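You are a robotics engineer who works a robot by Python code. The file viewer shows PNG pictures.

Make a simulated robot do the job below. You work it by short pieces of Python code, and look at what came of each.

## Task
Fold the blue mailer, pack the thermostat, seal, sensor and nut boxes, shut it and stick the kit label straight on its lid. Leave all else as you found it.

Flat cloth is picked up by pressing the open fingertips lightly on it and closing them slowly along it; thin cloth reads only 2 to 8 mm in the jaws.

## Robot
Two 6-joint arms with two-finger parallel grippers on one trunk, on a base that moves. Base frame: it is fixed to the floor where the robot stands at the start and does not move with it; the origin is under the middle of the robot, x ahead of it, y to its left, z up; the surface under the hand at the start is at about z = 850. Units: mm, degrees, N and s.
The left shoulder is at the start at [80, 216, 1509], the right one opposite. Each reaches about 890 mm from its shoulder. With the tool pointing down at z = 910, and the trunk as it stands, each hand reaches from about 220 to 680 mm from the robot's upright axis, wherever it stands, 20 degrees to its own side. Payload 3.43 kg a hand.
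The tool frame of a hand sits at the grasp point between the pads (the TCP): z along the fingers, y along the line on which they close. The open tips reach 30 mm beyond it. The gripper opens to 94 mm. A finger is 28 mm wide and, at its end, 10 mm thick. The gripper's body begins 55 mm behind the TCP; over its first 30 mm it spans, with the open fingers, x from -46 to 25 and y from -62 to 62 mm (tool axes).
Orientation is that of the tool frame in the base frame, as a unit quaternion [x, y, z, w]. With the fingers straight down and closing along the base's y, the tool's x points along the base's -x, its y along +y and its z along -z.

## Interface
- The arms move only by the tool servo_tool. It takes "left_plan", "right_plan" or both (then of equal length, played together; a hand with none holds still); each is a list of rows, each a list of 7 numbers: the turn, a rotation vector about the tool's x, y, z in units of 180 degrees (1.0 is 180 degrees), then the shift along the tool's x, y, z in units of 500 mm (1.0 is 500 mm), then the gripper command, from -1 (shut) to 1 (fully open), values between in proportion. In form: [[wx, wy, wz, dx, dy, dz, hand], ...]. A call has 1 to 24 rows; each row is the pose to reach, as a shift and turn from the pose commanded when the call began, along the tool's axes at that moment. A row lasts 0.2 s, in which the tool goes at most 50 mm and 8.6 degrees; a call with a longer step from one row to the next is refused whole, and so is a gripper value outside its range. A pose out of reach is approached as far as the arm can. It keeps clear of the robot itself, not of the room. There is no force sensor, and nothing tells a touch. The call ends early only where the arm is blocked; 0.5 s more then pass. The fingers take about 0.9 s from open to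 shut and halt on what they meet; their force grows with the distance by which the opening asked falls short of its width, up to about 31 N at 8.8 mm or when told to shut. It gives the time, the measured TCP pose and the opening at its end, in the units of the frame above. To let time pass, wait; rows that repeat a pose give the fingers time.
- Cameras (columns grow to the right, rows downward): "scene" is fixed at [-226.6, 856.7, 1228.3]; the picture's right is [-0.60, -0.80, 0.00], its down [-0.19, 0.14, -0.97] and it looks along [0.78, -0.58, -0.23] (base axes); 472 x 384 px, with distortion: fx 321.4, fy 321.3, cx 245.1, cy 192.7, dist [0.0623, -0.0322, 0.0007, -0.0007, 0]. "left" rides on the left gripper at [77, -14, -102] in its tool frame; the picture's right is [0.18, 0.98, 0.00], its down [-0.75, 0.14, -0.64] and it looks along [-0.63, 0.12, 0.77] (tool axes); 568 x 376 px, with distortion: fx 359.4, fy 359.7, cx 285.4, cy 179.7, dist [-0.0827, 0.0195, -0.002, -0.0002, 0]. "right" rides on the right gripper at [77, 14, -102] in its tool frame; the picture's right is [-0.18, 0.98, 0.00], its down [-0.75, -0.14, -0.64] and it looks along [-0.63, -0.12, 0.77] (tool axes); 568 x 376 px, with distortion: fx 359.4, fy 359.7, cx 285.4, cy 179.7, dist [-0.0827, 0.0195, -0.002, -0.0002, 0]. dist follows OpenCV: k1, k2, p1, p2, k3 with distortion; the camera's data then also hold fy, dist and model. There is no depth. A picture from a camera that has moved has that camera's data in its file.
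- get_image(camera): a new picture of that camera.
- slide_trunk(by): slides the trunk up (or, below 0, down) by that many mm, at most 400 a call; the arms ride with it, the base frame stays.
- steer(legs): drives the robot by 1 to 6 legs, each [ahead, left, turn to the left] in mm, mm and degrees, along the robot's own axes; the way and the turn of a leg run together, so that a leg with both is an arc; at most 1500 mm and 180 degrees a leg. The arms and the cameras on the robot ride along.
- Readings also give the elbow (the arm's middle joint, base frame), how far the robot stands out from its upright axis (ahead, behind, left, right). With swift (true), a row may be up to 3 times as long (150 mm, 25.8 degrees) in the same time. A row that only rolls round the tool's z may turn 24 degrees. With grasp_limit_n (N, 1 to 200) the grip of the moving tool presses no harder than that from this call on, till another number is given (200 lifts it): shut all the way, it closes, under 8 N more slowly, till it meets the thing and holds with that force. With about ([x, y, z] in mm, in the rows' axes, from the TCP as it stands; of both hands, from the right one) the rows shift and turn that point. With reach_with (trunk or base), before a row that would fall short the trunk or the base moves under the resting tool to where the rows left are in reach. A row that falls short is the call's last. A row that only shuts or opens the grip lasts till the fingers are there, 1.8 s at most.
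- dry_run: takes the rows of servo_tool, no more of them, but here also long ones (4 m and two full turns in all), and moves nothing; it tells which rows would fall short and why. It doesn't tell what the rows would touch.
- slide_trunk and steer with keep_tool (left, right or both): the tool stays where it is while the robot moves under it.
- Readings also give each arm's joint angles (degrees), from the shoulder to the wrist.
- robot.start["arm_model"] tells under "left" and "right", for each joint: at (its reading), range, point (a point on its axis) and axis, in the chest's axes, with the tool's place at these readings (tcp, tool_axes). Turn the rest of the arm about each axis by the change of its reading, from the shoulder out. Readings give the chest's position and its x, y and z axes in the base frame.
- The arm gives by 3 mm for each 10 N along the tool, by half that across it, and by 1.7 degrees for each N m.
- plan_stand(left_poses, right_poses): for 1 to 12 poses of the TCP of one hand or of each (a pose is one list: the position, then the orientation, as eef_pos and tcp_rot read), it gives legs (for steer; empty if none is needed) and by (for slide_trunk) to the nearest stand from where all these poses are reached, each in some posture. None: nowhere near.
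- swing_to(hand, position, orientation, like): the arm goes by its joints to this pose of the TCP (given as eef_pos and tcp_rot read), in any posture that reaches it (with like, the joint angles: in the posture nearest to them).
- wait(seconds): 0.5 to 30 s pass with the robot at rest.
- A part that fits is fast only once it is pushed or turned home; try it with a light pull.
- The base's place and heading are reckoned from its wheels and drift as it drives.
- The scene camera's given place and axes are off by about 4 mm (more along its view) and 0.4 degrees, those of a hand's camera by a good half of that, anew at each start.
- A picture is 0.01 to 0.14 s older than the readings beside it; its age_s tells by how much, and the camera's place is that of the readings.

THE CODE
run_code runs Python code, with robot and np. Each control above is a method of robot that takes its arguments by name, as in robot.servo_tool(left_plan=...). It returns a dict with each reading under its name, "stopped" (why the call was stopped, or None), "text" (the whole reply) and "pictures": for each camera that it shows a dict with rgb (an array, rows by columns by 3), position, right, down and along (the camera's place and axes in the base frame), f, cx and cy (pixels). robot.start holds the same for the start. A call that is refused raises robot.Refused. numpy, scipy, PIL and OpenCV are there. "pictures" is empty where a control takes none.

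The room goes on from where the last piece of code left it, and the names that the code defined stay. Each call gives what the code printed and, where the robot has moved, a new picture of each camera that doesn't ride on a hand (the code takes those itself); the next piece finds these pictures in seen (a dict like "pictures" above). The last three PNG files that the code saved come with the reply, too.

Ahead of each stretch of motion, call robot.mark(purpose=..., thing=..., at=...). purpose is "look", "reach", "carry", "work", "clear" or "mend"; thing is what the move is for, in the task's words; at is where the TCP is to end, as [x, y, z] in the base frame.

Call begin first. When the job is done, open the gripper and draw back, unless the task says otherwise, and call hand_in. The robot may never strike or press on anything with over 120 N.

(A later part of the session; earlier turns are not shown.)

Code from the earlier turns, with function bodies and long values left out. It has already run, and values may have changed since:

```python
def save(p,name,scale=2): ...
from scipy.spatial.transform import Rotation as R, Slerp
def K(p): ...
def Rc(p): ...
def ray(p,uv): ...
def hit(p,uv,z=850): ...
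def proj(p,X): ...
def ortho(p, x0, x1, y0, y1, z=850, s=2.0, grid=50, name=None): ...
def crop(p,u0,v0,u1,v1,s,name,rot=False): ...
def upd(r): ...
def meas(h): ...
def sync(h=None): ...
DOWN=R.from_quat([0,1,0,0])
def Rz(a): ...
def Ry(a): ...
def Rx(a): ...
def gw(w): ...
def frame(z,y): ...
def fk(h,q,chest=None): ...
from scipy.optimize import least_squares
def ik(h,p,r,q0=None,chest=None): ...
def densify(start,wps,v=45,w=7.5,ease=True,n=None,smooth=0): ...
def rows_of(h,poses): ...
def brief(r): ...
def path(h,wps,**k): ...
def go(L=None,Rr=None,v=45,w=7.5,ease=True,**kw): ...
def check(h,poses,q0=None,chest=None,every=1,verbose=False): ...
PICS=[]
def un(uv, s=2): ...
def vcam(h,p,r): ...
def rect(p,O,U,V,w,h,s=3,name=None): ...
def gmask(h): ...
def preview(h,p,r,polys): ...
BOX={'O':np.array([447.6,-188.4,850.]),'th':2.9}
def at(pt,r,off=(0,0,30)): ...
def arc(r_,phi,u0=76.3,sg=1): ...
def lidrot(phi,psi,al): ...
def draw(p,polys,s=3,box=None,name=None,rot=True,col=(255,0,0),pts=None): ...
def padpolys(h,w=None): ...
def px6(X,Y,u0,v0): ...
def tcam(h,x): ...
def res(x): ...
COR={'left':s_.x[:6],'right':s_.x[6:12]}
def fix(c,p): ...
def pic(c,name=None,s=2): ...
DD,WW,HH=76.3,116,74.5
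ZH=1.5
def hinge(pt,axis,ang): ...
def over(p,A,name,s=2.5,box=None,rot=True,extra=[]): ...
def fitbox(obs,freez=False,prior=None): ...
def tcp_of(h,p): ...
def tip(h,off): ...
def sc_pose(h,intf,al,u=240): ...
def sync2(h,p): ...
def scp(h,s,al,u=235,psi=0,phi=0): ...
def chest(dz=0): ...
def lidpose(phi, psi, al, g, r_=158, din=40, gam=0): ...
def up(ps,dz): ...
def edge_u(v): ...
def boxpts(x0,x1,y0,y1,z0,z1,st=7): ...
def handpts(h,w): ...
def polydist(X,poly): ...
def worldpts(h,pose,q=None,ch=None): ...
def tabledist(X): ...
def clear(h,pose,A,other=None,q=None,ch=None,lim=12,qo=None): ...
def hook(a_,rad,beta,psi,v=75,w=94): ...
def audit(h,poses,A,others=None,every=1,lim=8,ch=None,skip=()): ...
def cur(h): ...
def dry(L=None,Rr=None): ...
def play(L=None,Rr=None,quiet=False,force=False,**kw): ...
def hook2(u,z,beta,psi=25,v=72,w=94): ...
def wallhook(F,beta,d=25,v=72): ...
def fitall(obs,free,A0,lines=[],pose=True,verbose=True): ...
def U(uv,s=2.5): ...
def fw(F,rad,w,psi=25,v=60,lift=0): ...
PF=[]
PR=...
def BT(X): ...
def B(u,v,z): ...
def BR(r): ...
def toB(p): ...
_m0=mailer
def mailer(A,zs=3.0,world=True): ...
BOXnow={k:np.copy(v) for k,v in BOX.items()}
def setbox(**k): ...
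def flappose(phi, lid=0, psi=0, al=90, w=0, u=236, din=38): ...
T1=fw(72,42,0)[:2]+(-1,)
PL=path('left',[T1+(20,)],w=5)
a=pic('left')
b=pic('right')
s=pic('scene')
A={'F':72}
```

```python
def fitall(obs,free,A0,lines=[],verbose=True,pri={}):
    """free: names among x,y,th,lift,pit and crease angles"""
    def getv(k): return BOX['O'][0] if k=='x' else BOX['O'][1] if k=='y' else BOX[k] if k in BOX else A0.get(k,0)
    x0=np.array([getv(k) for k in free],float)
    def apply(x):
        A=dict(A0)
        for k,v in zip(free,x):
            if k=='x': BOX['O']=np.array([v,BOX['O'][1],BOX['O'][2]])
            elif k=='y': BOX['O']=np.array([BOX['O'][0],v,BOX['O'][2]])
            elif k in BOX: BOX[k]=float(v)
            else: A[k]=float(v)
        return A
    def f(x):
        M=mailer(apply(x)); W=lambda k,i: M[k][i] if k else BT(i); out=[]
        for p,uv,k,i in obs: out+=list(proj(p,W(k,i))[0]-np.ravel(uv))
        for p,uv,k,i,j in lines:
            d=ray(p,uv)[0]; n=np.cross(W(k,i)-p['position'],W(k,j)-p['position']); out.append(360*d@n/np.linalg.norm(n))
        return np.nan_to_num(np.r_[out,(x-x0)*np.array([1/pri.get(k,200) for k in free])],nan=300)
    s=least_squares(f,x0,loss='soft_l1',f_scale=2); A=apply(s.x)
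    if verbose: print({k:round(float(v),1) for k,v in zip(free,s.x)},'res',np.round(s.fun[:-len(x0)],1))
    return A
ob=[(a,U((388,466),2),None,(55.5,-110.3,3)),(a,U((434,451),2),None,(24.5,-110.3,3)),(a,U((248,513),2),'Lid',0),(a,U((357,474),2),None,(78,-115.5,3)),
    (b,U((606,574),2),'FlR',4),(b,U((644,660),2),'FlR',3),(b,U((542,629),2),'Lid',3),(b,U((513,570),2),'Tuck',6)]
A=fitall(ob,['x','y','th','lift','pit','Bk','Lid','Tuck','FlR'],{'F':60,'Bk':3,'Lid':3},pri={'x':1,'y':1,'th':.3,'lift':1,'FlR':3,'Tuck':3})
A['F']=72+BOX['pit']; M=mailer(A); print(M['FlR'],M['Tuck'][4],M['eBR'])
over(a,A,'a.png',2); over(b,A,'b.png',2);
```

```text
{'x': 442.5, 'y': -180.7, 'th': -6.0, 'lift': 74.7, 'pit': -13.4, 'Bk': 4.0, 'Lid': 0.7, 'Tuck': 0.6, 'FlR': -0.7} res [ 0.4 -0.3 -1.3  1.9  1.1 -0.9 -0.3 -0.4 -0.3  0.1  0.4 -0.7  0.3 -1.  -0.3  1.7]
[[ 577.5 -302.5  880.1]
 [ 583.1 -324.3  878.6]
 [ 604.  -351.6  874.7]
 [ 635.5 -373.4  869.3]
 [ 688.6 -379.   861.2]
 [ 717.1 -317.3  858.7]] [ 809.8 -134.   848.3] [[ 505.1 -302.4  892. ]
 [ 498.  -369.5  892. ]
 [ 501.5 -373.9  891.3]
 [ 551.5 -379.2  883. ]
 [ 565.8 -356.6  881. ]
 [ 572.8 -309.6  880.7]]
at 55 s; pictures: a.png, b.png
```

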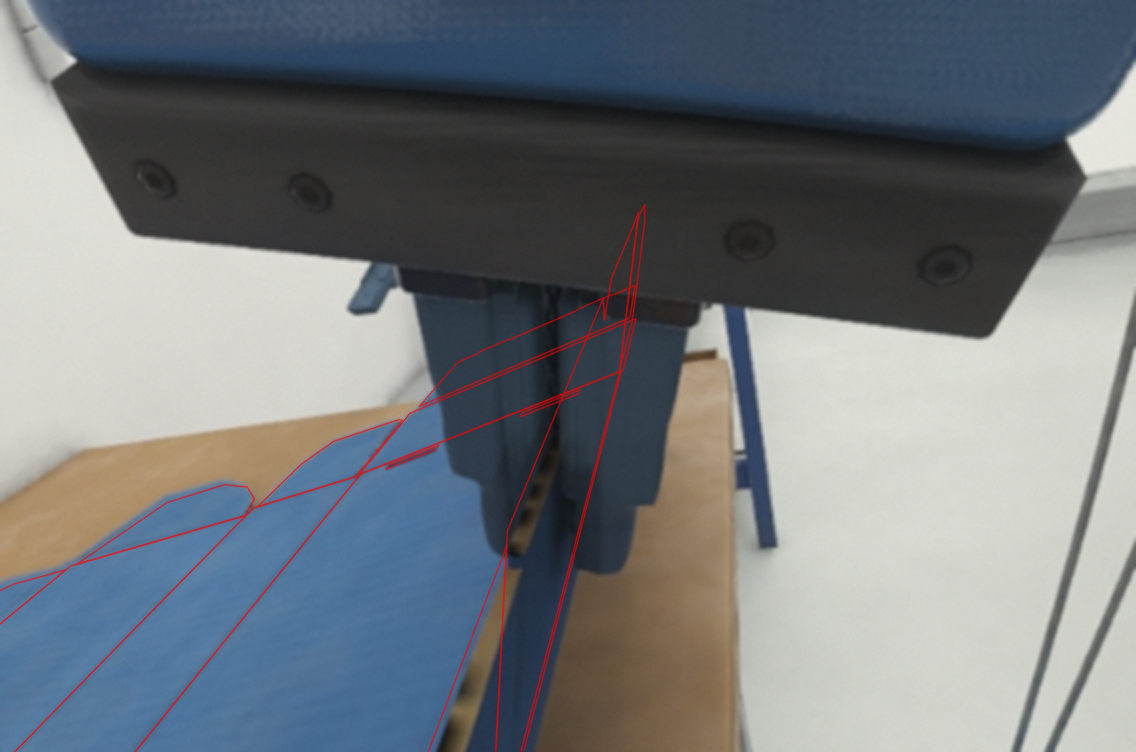

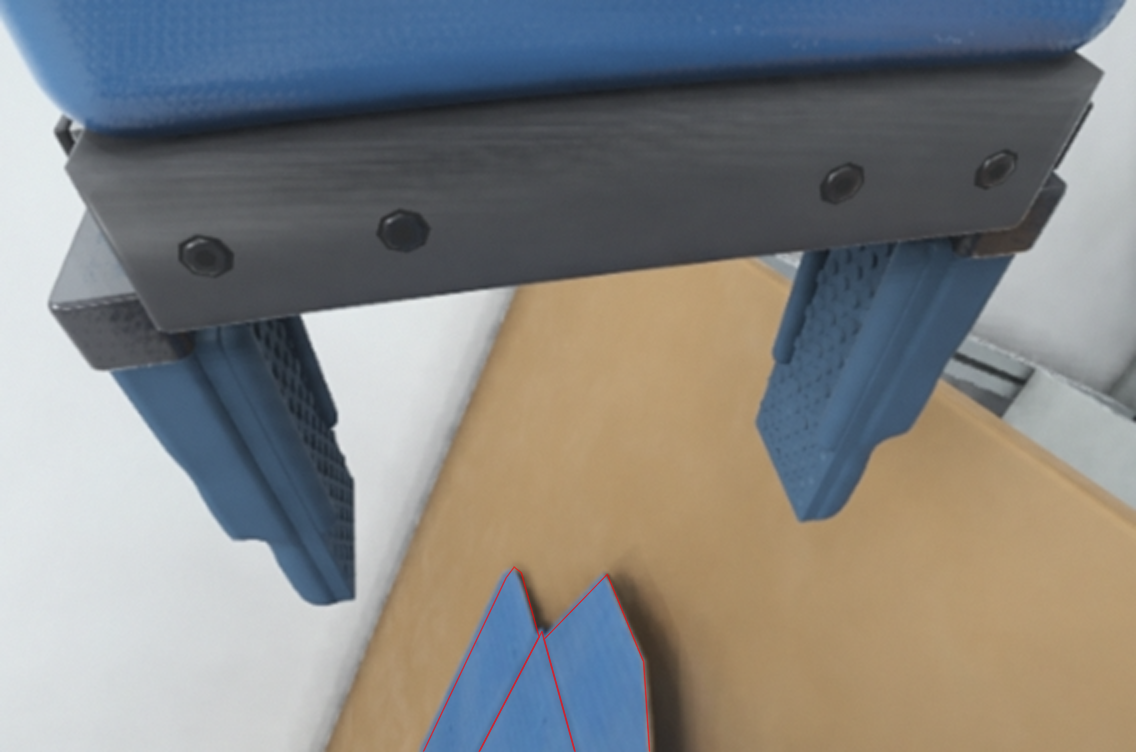

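```python
BOXh={k:np.copy(v) for k,v in BOX.items()}
def flap2(phi,lid,al,w,din,dz=0,psi=-10,u=236,g=None):
    u1,z1=arc(74.5,phi); d=u-150.8; f=np.radians(phi+lid); n=np.array([-np.sin(f),0,np.cos(f)])
    e_=np.array([u1+d*np.cos(f),-170.7,z1+d*np.sin(f)])+n*(dz-1.5)
    return at(e_,Ry(-(phi+lid))*Rz(psi)*Rx(al)*DOWN,(0,-w/2+(1.8 if din>20 else 0),30-din))+(gw(w) if g is None else g,)
def both(lift,pit,Fc,phi,lid,al,w,din,dz=0,g=None):
    setbox(lift=lift,pit=pit); return fw(Fc,42,0)[:2]+(-1,),flap2(phi,lid,al,w,din,dz,g=g),{'F':Fc,'Bk':phi,'Lid':lid},(lift,pit)
def show(seq,dz,skip=('f--F','f+-F')):
    ql=qr=None; ch=chest(dz)
    for l,r_,A_,(li,pi) in seq:
        setbox(lift=li,pit=pi); ql,el=ik('left',l[0],l[1],ql,ch); qr,er=ik('right',r_[0],r_[1],qr,ch)
        print(np.round(r_[0]),np.round(qr),round(er),'|',np.round(ql),round(el),[x for x in clear('right',r_,A_,l,qr,ch,8) if not x.startswith(skip)],[x for x in clear('left',l,A_,None,ql,ch,12) if not x.startswith(skip)])
    setbox(**BOXh)
SEQ=[both(75,-13.4,58.6,4,.7,64,50,-14,-2),both(75,-13.4,58.6,4,.7,64,50,18,0),both(62,-4,70,3,0,74,44,32),both(48,5,83,2,0,86,24,42),both(45,6,84,2,0,88,6.6,42),
     both(28,15,100,35,0,90,6.6,42),both(25,8,85,70,0,90,6.6,42),both(25,0,65,105,0,90,6.6,42),both(25,-3,60,130,0,90,6.6,42)]
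for dz in (-135,): show(SEQ,dz)
```

```text
[ 651. -403.  905.] [ 19.  31.   0.  51.  62. -93.  -1.] 0 | [  -9.  -21.    0.  145.   25. -103.  -81.] 0 [] []
[ 657. -375.  892.] [ 16.  31.   0.  48.  62. -89.  -2.] 0 | [  -9.  -21.    0.  145.   25. -103.  -81.] 0 ['f--table -4', 'body-table 6'] []
[ 661. -368.  917.] [ 16.  29.   0.  49.  74. -88. -10.] 0 | [  -9.  -21.    0.  143.   25. -104.  -81.] 0 [] []
[ 660. -363.  940.] [ 17.  30.   0.  43.  87. -90. -24.] 0 | [  -8.  -18.    0.  139.   25. -106.  -79.] 0 [] []
[ 660. -363.  935.] [ 17.  33.   0.  36.  89. -91. -29.] 0 | [  -8.  -19.    0.  139.   25. -106.  -80.] 0 [] []
[ 600. -357. 1043.] [ 18.  17.   0.  75.  98. -96. -46.] 0 | [  -8.  -14.    0.  133.   27. -111.  -77.] 0 [] []
[ 534. -350. 1056.] [  20.    9.    0.   88.  101. -101.  -69.] 0 | [  -8.  -21.    0.  137.   25. -100.  -82.] 0 [] []
[ 460. -342. 1033.] [  22.    0.    0.   94.  102. -108.  -97.] 0 | [ -9. -31.   0. 139.  24. -82. -89.] 0 [] []
[ 405. -336.  998.] [  24.   -6.    0.   96.   99. -115. -124.] 0 | [-10. -33.   0. 140.  24. -79. -91.] 0 ['cam-iR 8'] []
at 55 s; pictures: none, as the robot has not moved
```

```python
setbox(**BOXh)
def lowest(h,ps): return worldpts(h,ps)['f-'][:,2].min()-850,worldpts(h,ps)['body'][:,2].min()-850
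S1=flap2(4,.7,62,50,-14,-6); S2=flap2(4,.7,62,50,12,3); print(lowest('right',S1),lowest('right',S2),S1[0]+S1[1].apply([0,-25,30]),S2[0]+S2[1].apply([0,-25,30]))
robot.mark(purpose='reach',thing='lid flap of the mailer',at=S1[0].tolist())
r=robot.slide_trunk(by=-125,keep_tool='both'); upd(r); brief(r)
PR=path('right',[(S1[0]+[-8,-14,14],S1[1],S1[2]),S1+(15,)]); audit('right',PR,A,lim=5); play(None,PR)
b=pic('right'); over(b,A,'b.png',2.5,extra=padpolys('right'));
```

```text
(np.float64(5.562442173823342), np.float64(18.133974740970757)) (np.float64(1.7927194071887698), np.float64(14.364251974336185)) [ 649.6 -386.4  865.4] [ 655.4 -364.3  861.6]
t=57.2 stop=None
 l [352.  -97.6 993.4] w=6.6 err=[-0.5 -0.1  1.1] 0.4deg q=[  -9.  -22.    0.  144.   25. -101.  -81.]
 r [ 557.7 -498.2  996.1] w=91.8 err=[ 1.  -1.3  1.1] 0.2deg q=[  34.   14.    0.   93.   63. -105.   12.]
right 6 rows, ik 0.0 min [  18.   15.    0.   49.   60. -104.   -2.] max [ 32.  32.   0.  89.  62. -92.  11.] step 15.0
dry: every row is in reach 
t=59.6 stop=None
 l [352.  -97.6 992.8] w=6.6 err=[-0.5 -0.1  0.5] 0.4deg q=[  -8.  -22.    0.  144.   25. -101.  -81.]
 r [ 648.8 -401.9  905.9] w=49.8 err=[-2.2 -0.7  4.4] 0.3deg q=[ 18.  31.   0.  50.  60. -92.  -1.]
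at 60 s; pictures: scene, b.png
```

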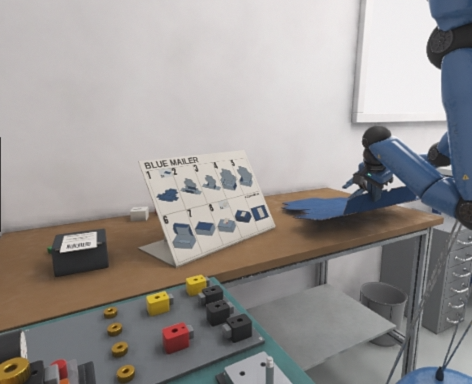

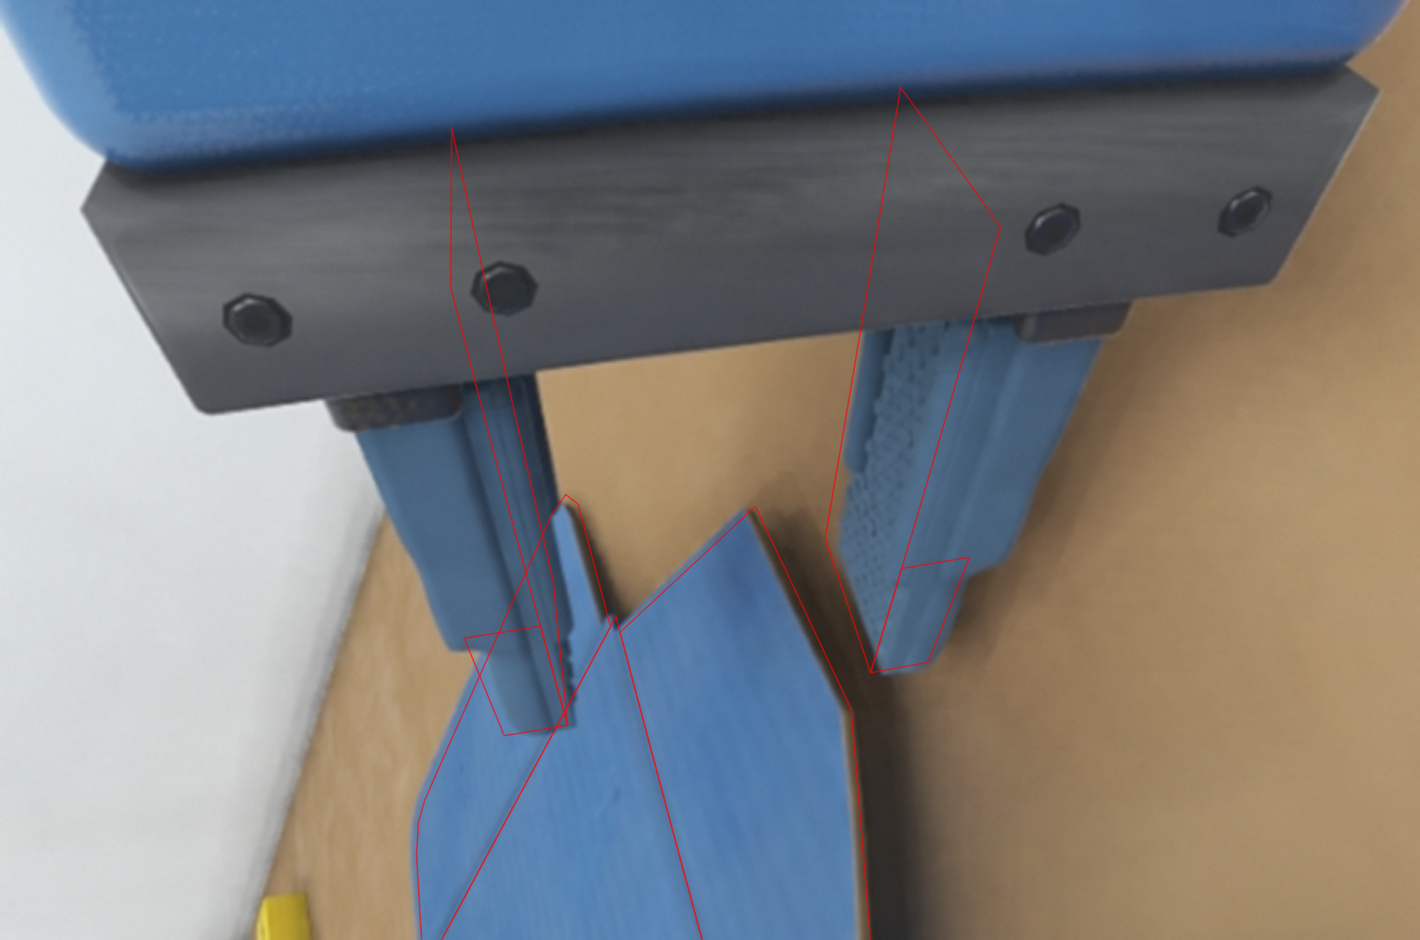

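```python
def dens2(seq,v=40,w=7.0,ease=True,vmin=None):
    """seq: list of (left pose,right pose,...) keyframes played together"""
    L=[cur('left')]+[s[0] for s in seq]; Rr=[cur('right')]+[s[1] for s in seq]; PL=[];PR=[]
    for i in range(1,len(L)):
        d=max(max(np.linalg.norm(X[i][0]-X[i-1][0])/v,np.degrees((X[i-1][1].inv()*X[i][1]).magnitude())/w,abs(X[i][2]-X[i-1][2])/.5) for X in (L,Rr)); n=max(1,int(np.ceil(d-1e-3)))
        for k in range(1,n+1):
            for X,Pp in ((L,PL),(Rr,PR)):
                t=k/n; Pp.append((X[i-1][0]*(1-t)+X[i][0]*t,Slerp([0,1],R.concatenate([X[i-1][1],X[i][1]]))(t),X[i-1][2]*(1-t)+X[i][2]*t))
    return PL,PR
setbox(**BOXh); Lh=cur('left')
SEQ=[(Lh,flap2(4,.7,62,50,-2,-2)),(Lh,flap2(4,.7,62,50,12,3)),(Lh,flap2(4,.7,64,50,22,12)),both(64,-4,70,3,0,73,46,33),both(50,5,83,2,0,86,26,42),both(48,6,84,2,0,88,6.6,42,g=-1),both(48,6,84,2,0,88,6.6,42,g=-1)]
PL,PR=dens2(SEQ,v=16,w=5)
robot.mark(purpose='reach',thing='lid flap of the mailer',at=PR[-1][0].tolist())
play(PL,PR); print(len(PL))
A={'F':84,'Bk':2}
a=pic('left'); b=pic('right'); over(a,A,'a.png',2); over(b,A,'b.png',2.5,extra=padpolys('right'));
```

```text
dry: every row is in reach 
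t=62.4 stop=None
 l [360.6 -98.2 966.2] w=6.7 err=[ 0.7  0.6 -1. ] 0.7deg q=[  -8.  -19.    0.  138.   25. -104.  -80.]
 r [ 661.4 -365.4  940.7] w=2.1 err=[ 1.2 -2.   3.1] 0.3deg q=[ 17.  34.   0.  33.  89. -91. -31.]
13
at 62 s; pictures: scene, a.png, b.png
```

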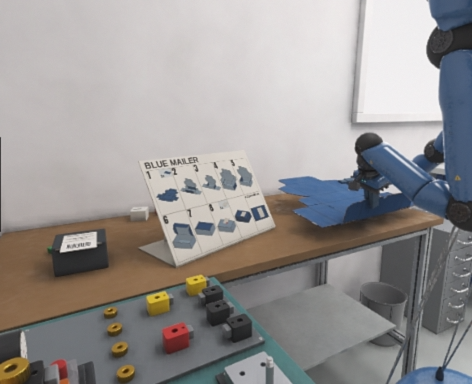

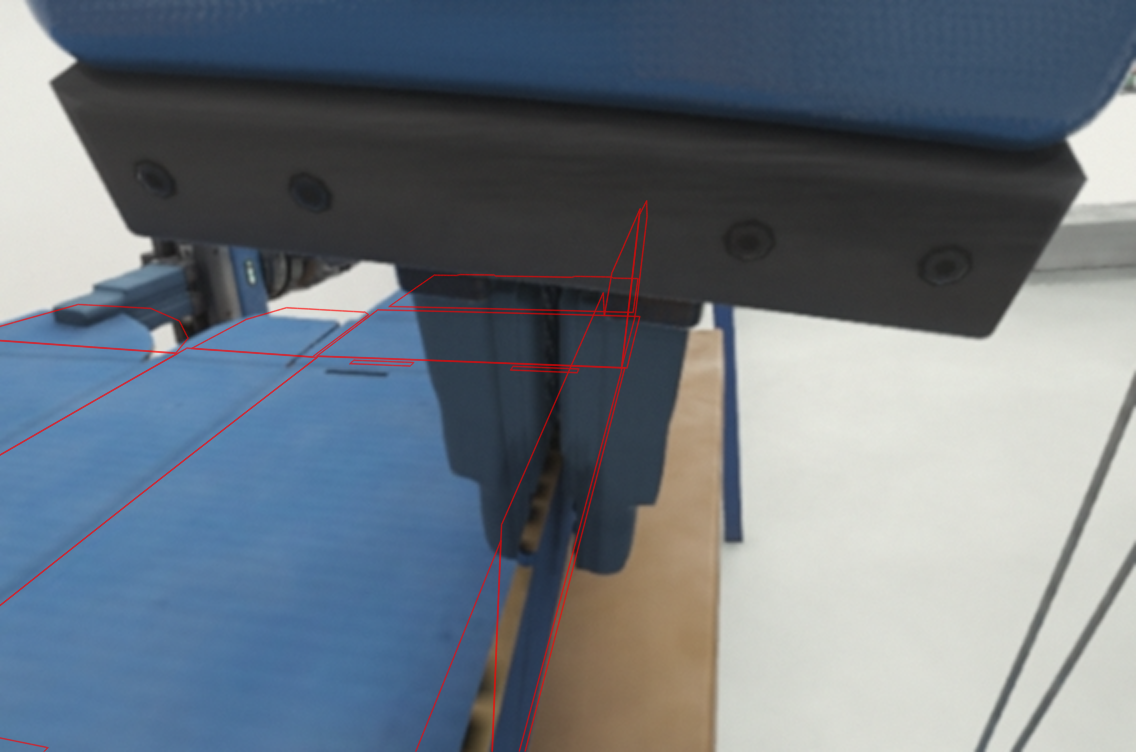

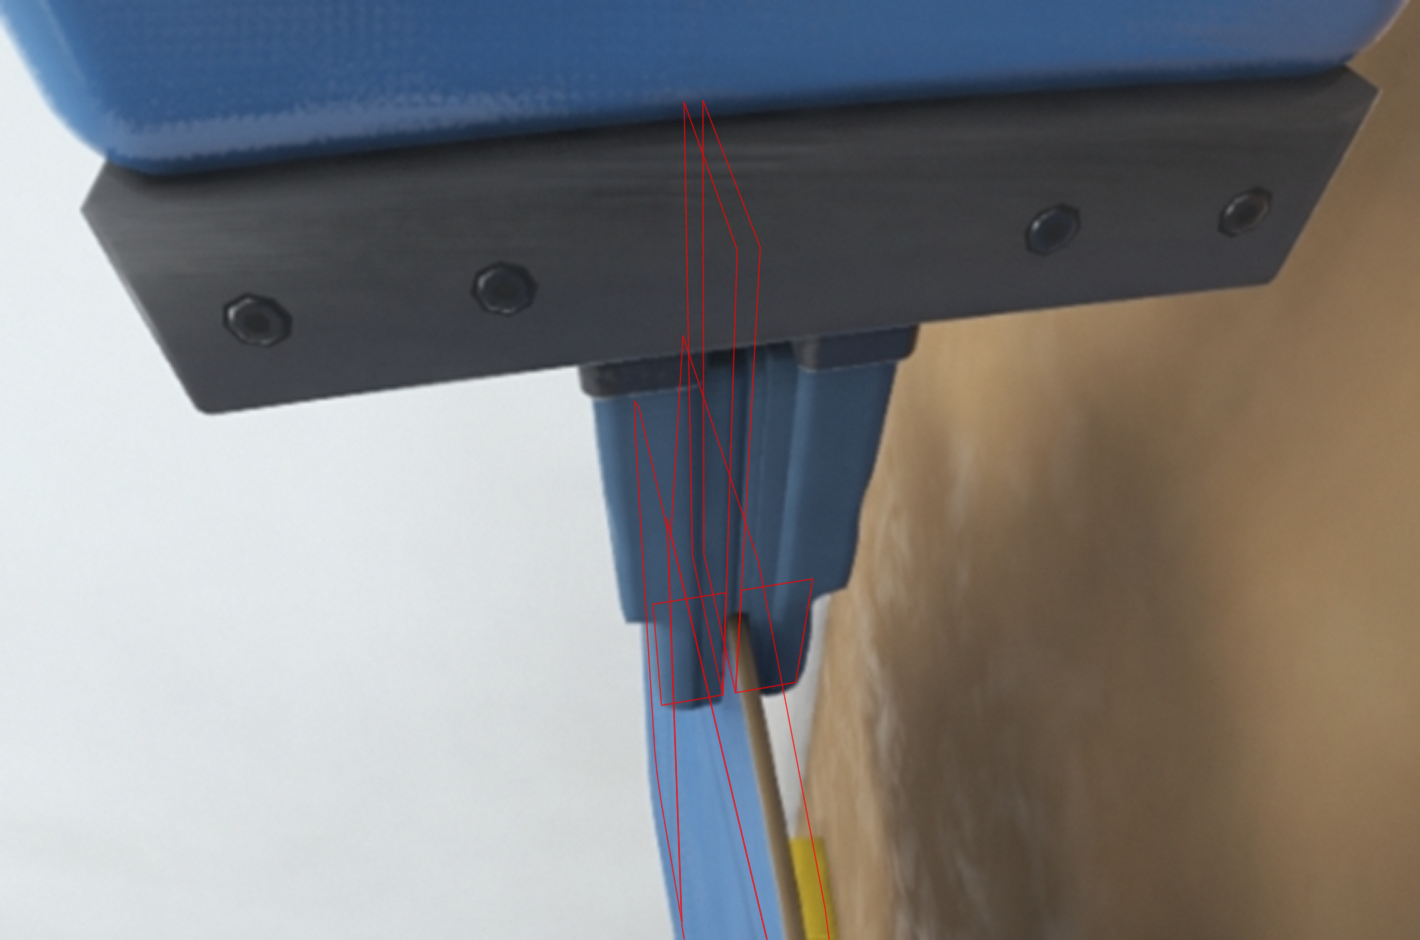

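```python
BOXp={k:np.copy(v) for k,v in BOX.items()}
ob=[(a,U((327,371),2),None,(55.5,-110.3,3)),(a,U((387,374),2),None,(24.5,-110.3,3)),(a,U((153,357),2),'Lid',0),(a,U((290,363),2),None,(78,-115.5,3)),(a,U((335,323),2),None,(79,-186,3))]
ln=[(a,U((110,508),2),'base',1,2),(a,U((0,440),2),'Bk',2,3)]
A=fitall(ob,['x','y','th','lift','pit','Bk'],{'F':84,'Bk':2},ln,pri={'x':3,'y':3,'lift':1,'Bk':3})
p,rr=meas('right'); print('right tip in box',toB(p+rr.apply([0,0,30])),(BR(R.identity()).inv()*rr*(Ry(-2)*Rz(-10)*Rx(88)*DOWN).inv()).as_rotvec(degrees=True))
p,rr=meas('left'); print('left tip in box',toB(p+rr.apply([0,0,30])))
over(a,A,'a.png',2); over(b,A,'b.png',2.5);
```

```text
{'x': 450.5, 'y': -179.8, 'th': -3.9, 'lift': 47.4, 'pit': 5.4, 'Bk': 5.5} res [ 0.2  0.7  0.1  1.7  2.2  0.1  0.4 -1.1 -5.   1.3  1.1 -0.7]
right tip in box [ 232.1 -141.7   14.1] [-0.2 -0.7 -2.4]
left tip in box [-85.9  62.4  43.4]
at 62 s; pictures: a.png, b.png
```

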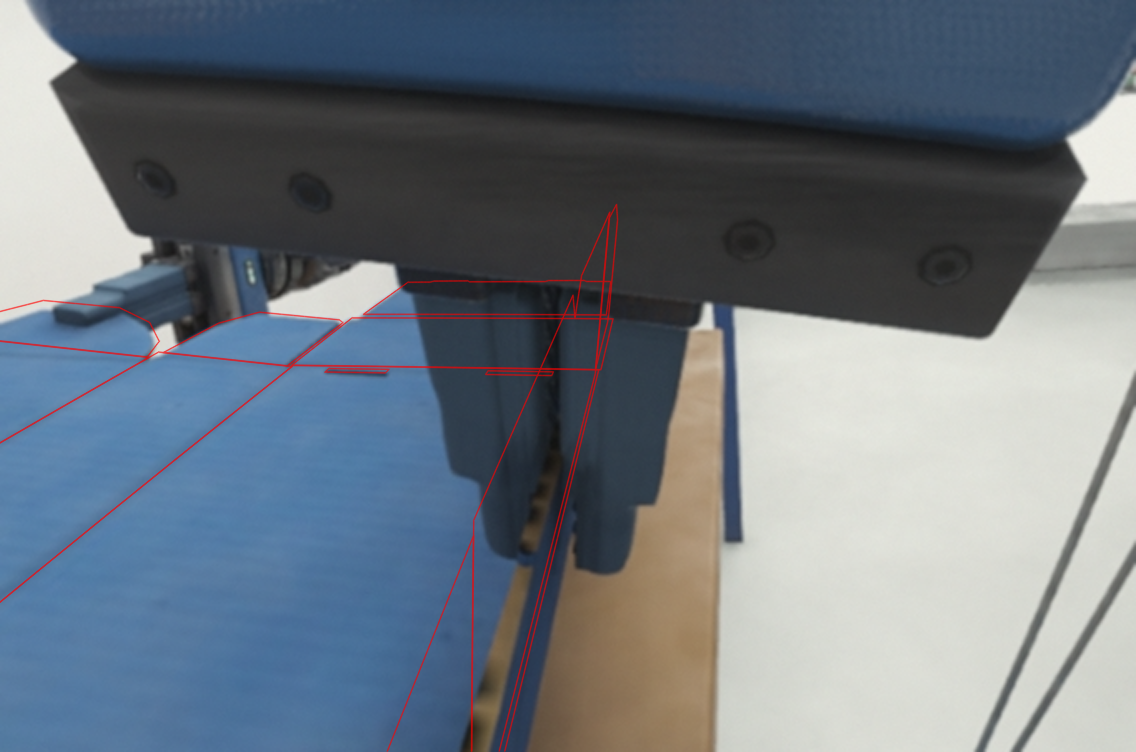

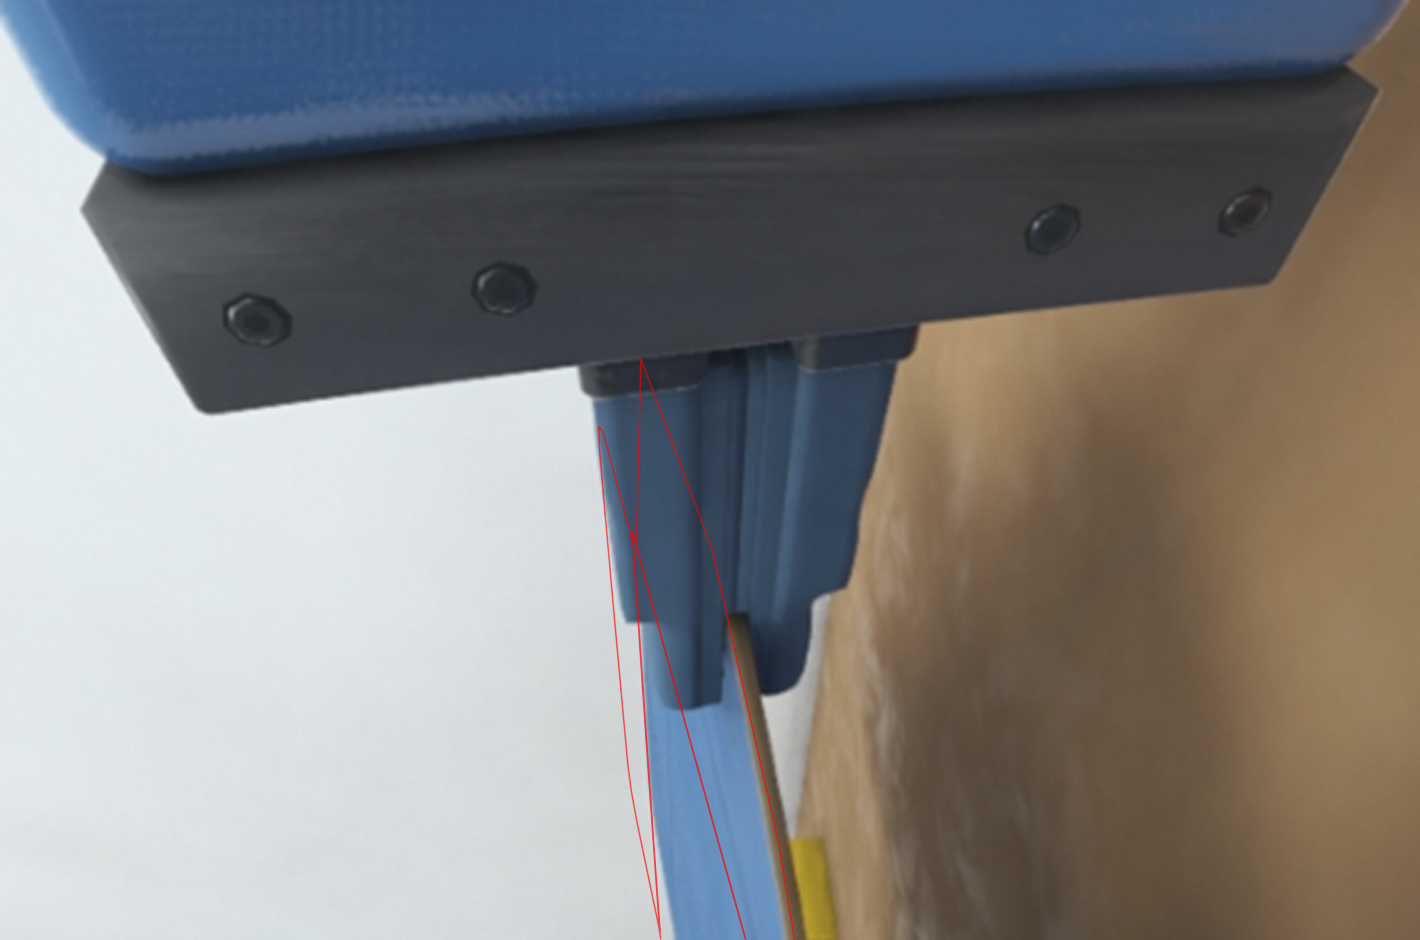

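```python
setbox(**BOXp)
def both(lift,pit,Fc,phi,lid,al=90):
    setbox(lift=lift,pit=pit); return fw(Fc,42,0)[:2]+(-1,),flap2(phi,lid,al,6.6,30,0,psi=-12.7,u=226.3,g=-1),{'F':Fc,'Bk':phi,'Lid':lid},(lift,pit)
SEQ=[both(42,9,90,6,0,89),both(34,13,97,16,-2),both(28,15,100,28,-4),both(26,13,96,38,-4),both(25,11,92,48,-3)]
PL,PR=dens2(SEQ,v=22,w=5)
robot.mark(purpose='work',thing='back wall and lid of the mailer',at=PR[-1][0].tolist())
play(PL,PR); print(len(PL)); A=SEQ[-1][2]
a=pic('left'); b=pic('right'); s=pic('scene'); over(a,A,'a.png',2); over(b,A,'b.png',2); over(s,A,'c.png',s=7,box=(255,120,435,260),rot=False);
```

```text
dry: every row is in reach 
t=65.2 stop=None
 l [362.9 -98.9 942.7] w=6.5 err=[-0.6  0.3 -2.1] 0.9deg q=[  -8.  -18.    0.  133.   26. -105.  -81.]
 r [ 580.  -370.7 1035.1] w=2.1 err=[ 2.2 -4.1  3. ] 1.6deg q=[ 20.  14.   0.  74. 101. -96. -55.]
12
at 65 s; pictures: scene, a.png, b.png, c.png
```

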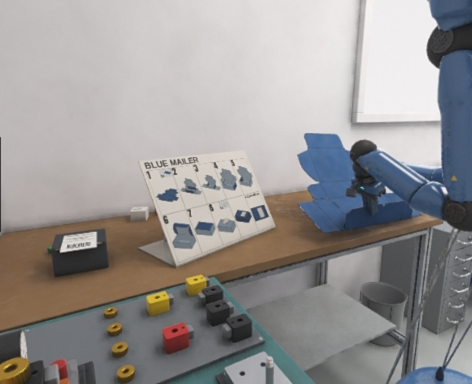

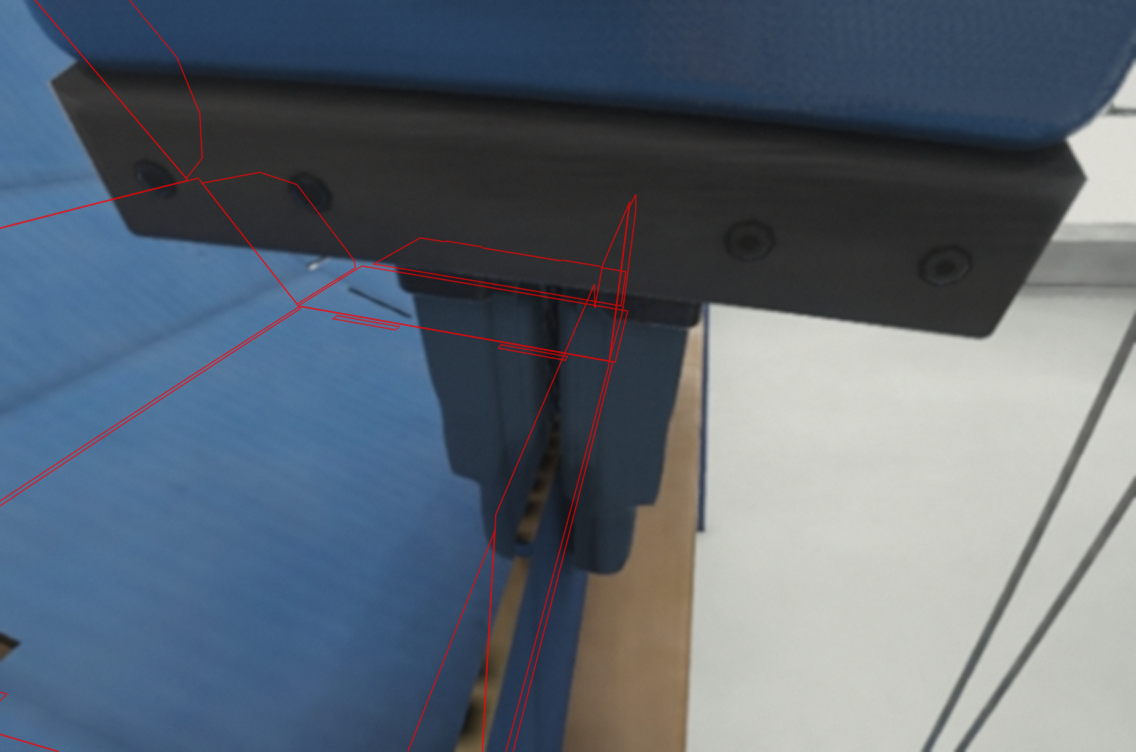

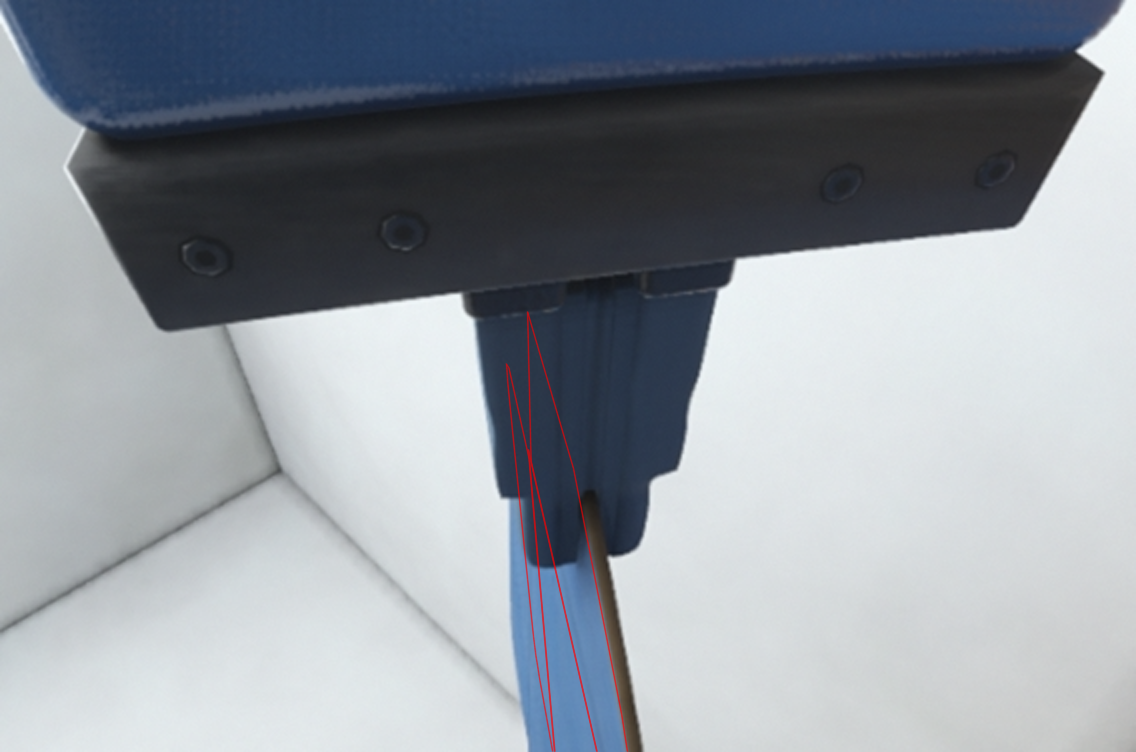

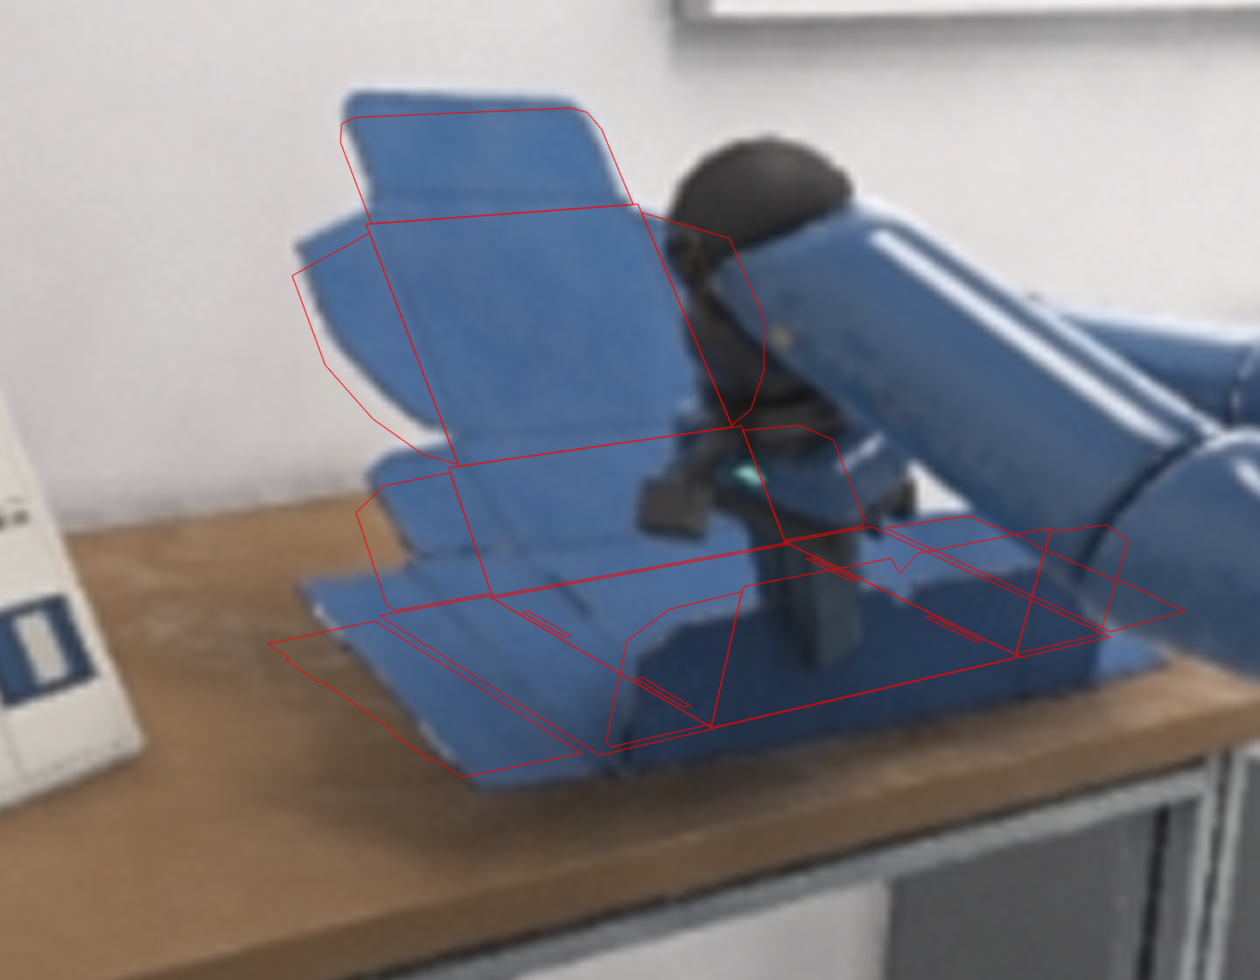

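```python
BOX['rol']=0.
def BT(X):
    X=np.array(X,float); c=np.array([-DD,0,ZH])
    return BOX['O']+Rz(BOX['th']).apply(c+[0,0,BOX['lift']]+(Rx(BOX['rol'])*Ry(-BOX['pit'])).apply(X-c))
def BR(r): return Rz(BOX['th'])*Rx(BOX['rol'])*Ry(-BOX['pit'])*r
def toB(p):
    c=np.array([-DD,0,ZH]); return (Rx(BOX['rol'])*Ry(-BOX['pit'])).inv().apply(Rz(-BOX['th']).apply(np.array(p)-BOX['O'])-c-[0,0,BOX['lift']])+c
# correct the scene camera with the flat blank seen earlier
def SP(X,Y,s=7,u0=255,v0=120): return np.array([u0+(X+.5)/s-.5,v0+(Y+.5)/s-.5])
BOXq={k:np.copy(v) for k,v in BOX.items()}
print([i for i,(c,p_) in enumerate(PICS) if c=='scene'])
sflat=[p_ for c,p_ in PICS if c=='scene'][1]
setbox(O=(459.4,-192.1,850),th=4.4,lift=0,pit=0)
def SP8(X,Y): return SP(X,Y,8,265,160)
sob=[(SP8(275,571),(70,270.5,3)),(SP8(560,659),(-70,270.5,3)),(SP8(90,427),(270.3,170.7,3)),(SP8(457,491),(78,115.5,3)),(SP8(1228,470),(-134,-186,3)),(SP8(283,490),(134,186,3)),(SP8(838,657),(-134,186,3))]
def fs(x):
    c=dict(sflat); M=Rc(sflat); c['position']=sflat['position']+M@x[:3]; c['right'],c['down'],c['along']=(M@R.from_rotvec(np.radians(x[3:])).as_matrix()).T
    return np.r_[np.ravel([proj(c,BT(X))[0]-uv for uv,X in sob])/.5,x[:3]/5,x[3:]/.4]
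sx=least_squares(fs,np.zeros(6)); print(sx.x,sx.fun); COR['scene']=sx.x
setbox(**BOXq); s=fix('scene',s)
ob=[(a,U((350,289),2),None,(55.5,-110.3,3)),(a,U((410,317),2),None,(24.5,-110.3,3)),(a,U((313,267),2),None,(78,-115.5,3)),(a,U((15,642),2),None,(-24.5,110.3,3)),
    (s,SP(300,584),'iL',2),(s,SP(478,790),'iL',11),(s,SP(297,245),'FlL',4),(s,SP(365,477),'eBL',3),(s,SP(373,203),'Lid',2),(s,SP(1168,660),'iR',11),(s,SP(636,660),'eFL',3),(s,SP(905,602),'F',4)]
ln=[(a,U((0,412),2),'base',1,2),(a,U((250,292),2),'base',1,2),(a,U((5,187),2),'Bk',2,3),(a,U((90,178),2),'Bk',2,3),(a,U((465,750),2),'F',2,3),(a,U((548,470),2),'F',2,3),(b,U((622,750),2),'FlR',2,3),(b,U((582,500),2),'FlR',3,4)]
A=fitall(ob,['x','y','th','lift','pit','rol','F','Bk','Lid','FlR'],{'F':95,'Bk':30,'Lid':5},ln,pri={'FlR':5})
for h in ('left','right'):
    p,rr=meas(h); print(h,toB(p+rr.apply([0,0,30])))
over(a,A,'a.png',2); over(b,A,'b.png',2); over(s,A,'c.png',s=7,box=(255,120,435,260),rot=False);
```

```text
[2, 21, 25, 41, 47]
[-5.3  0.1  7.6  0.4  0.2  0.1] [-0.5 -0.5 -0.6  0.8  0.4 -0.5  4.2 -0.  -0.1 -0.6 -0.1  0.9 -2.8 -0.2 -1.1  0.   1.5  1.   0.6  0.2]
{'x': 458.8, 'y': -186.4, 'th': -16.1, 'lift': 47.0, 'pit': 8.0, 'rol': 2.5, 'F': 45.4, 'Bk': 46.2, 'Lid': -1.6, 'FlR': -1.7} res [  1.9   0.6   3.7   9.2  -0.6  -5.6  -2.4  -1.2 -10.5  -1.3 -16.2 -15.    0.1   0.6  -4.1  -1.4   1.4   0.9   9.3  -5.2  -6.3  -3.8   3.1   0.6  -4.6   4.9
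  -0.1   0.9   1.8 -31.2  -0.2   0.1]
left [-108.1   46.2   21.4]
right [ 184.9 -107.7  113.8]
at 65 s; pictures: a.png, b.png, c.png
```

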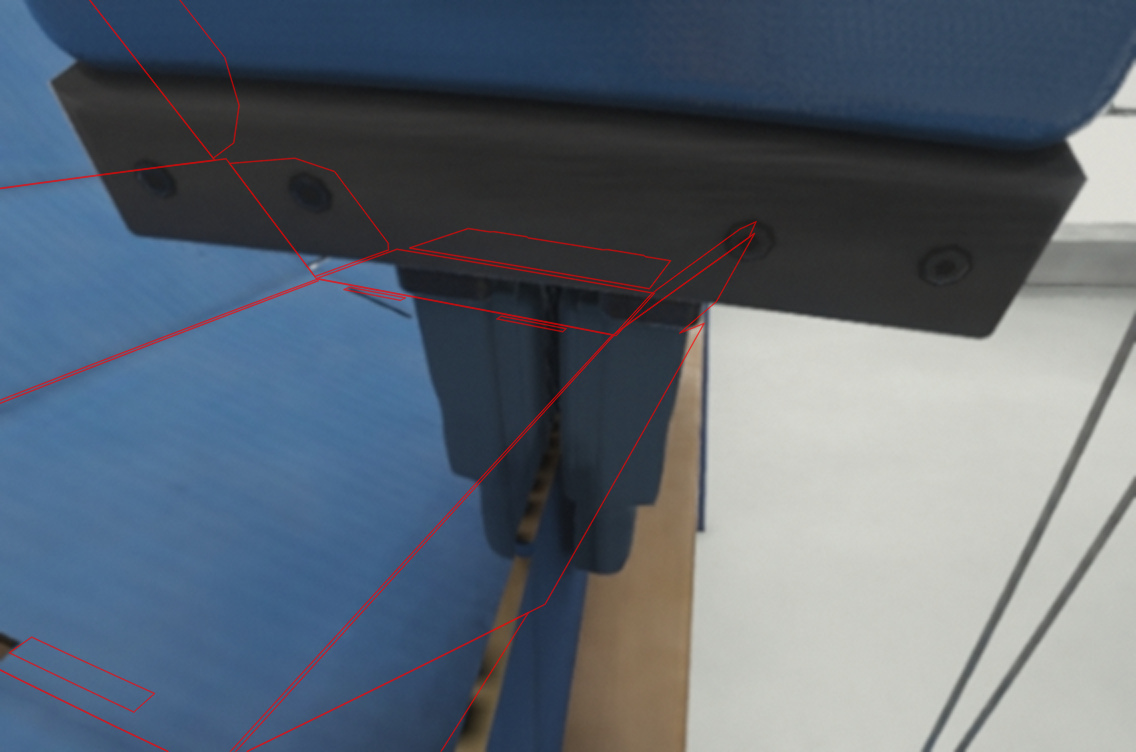

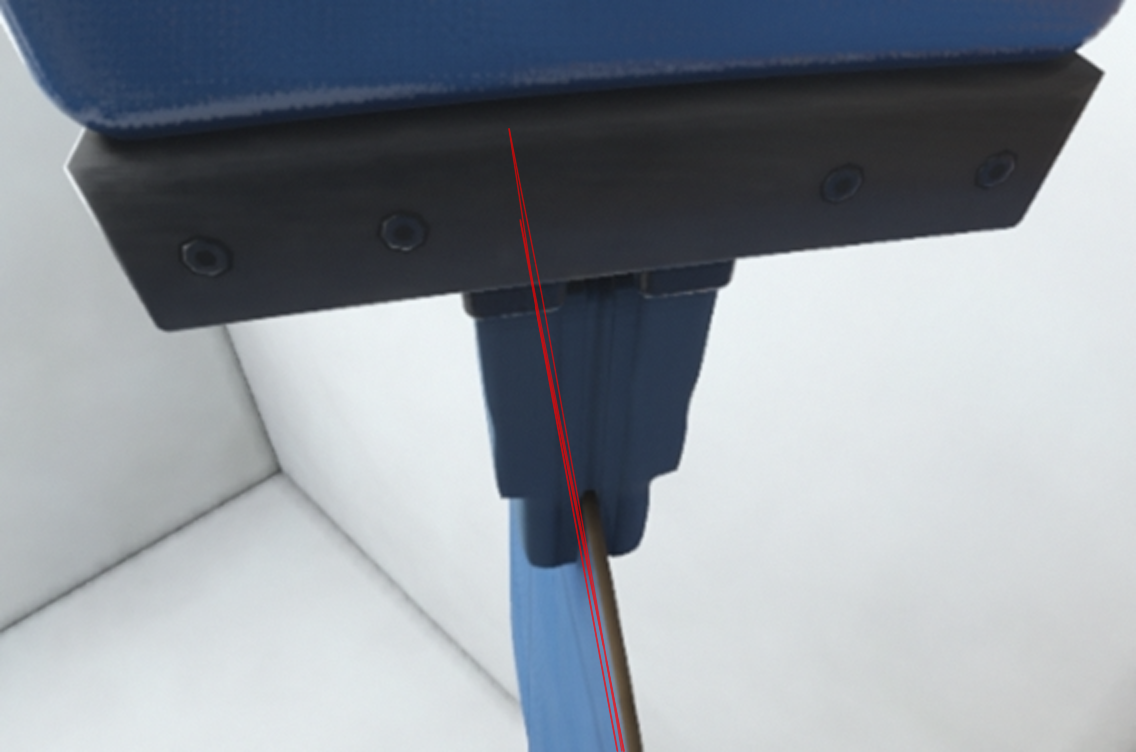

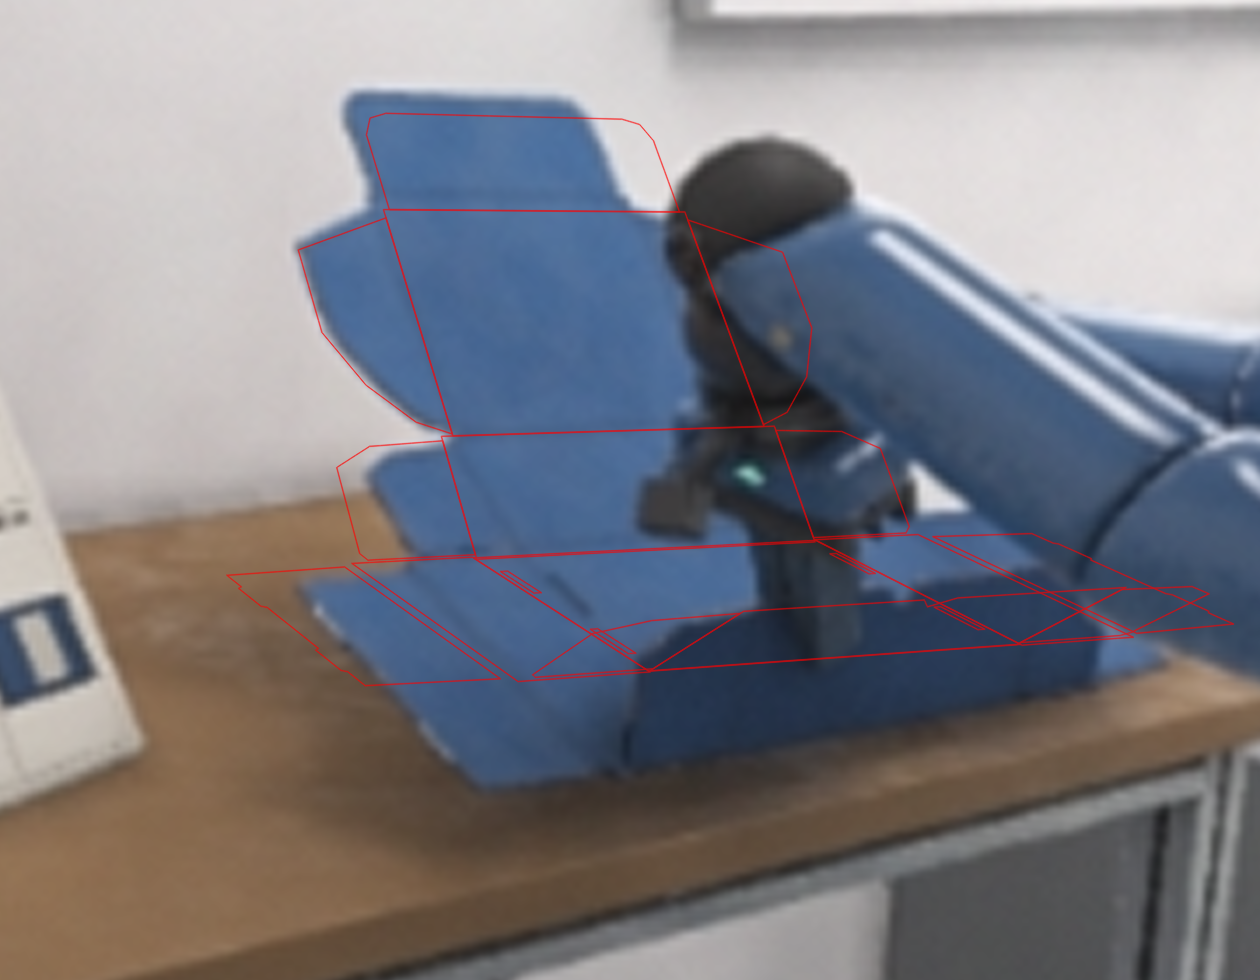

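```python
setbox(**BOXq); setbox(pit=22,lift=18)
ob[3]=(a,U((15,642),2),None,(24.5,110.3,3))
ln=[(a,U((0,412),2),'base',1,2),(a,U((250,292),2),'base',1,2),(a,U((5,187),2),'Bk',2,3),(a,U((90,178),2),'Bk',2,3),(b,U((622,750),2),'FlR',2,3)]
A=fitall(ob,['x','y','th','lift','pit','rol','F','Bk','Lid','FlR'],{'F':100,'Bk':25,'Lid':5},ln,pri={'FlR':5})
for h in ('left','right'):
    p,rr=meas(h); print(h,toB(p+rr.apply([0,0,30])))
over(a,A,'a.png',2); over(b,A,'b.png',2); over(s,A,'c.png',s=7,box=(255,120,435,260),rot=False);
```

```text
{'x': 439.8, 'y': -176.0, 'th': -4.3, 'lift': 12.2, 'pit': 26.5, 'rol': 3.4, 'F': 113.8, 'Bk': 16.0, 'Lid': 12.6, 'FlR': 3.9} res [ 0.   0.3 -0.8  0.4  1.1  0.4  0.5  0.1  0.6  1.2  1.1  0.4  1.   0.8  1.   0.4  0.3  0.5  1.   1.5  0.6 -0.  -0.8  1.1 -0.4  1.7 -0.2  0.5 -0.1]
left [-57.1  61.1  46.3]
right [ 218.  -143.9   62.7]
at 65 s; pictures: a.png, b.png, c.png
```

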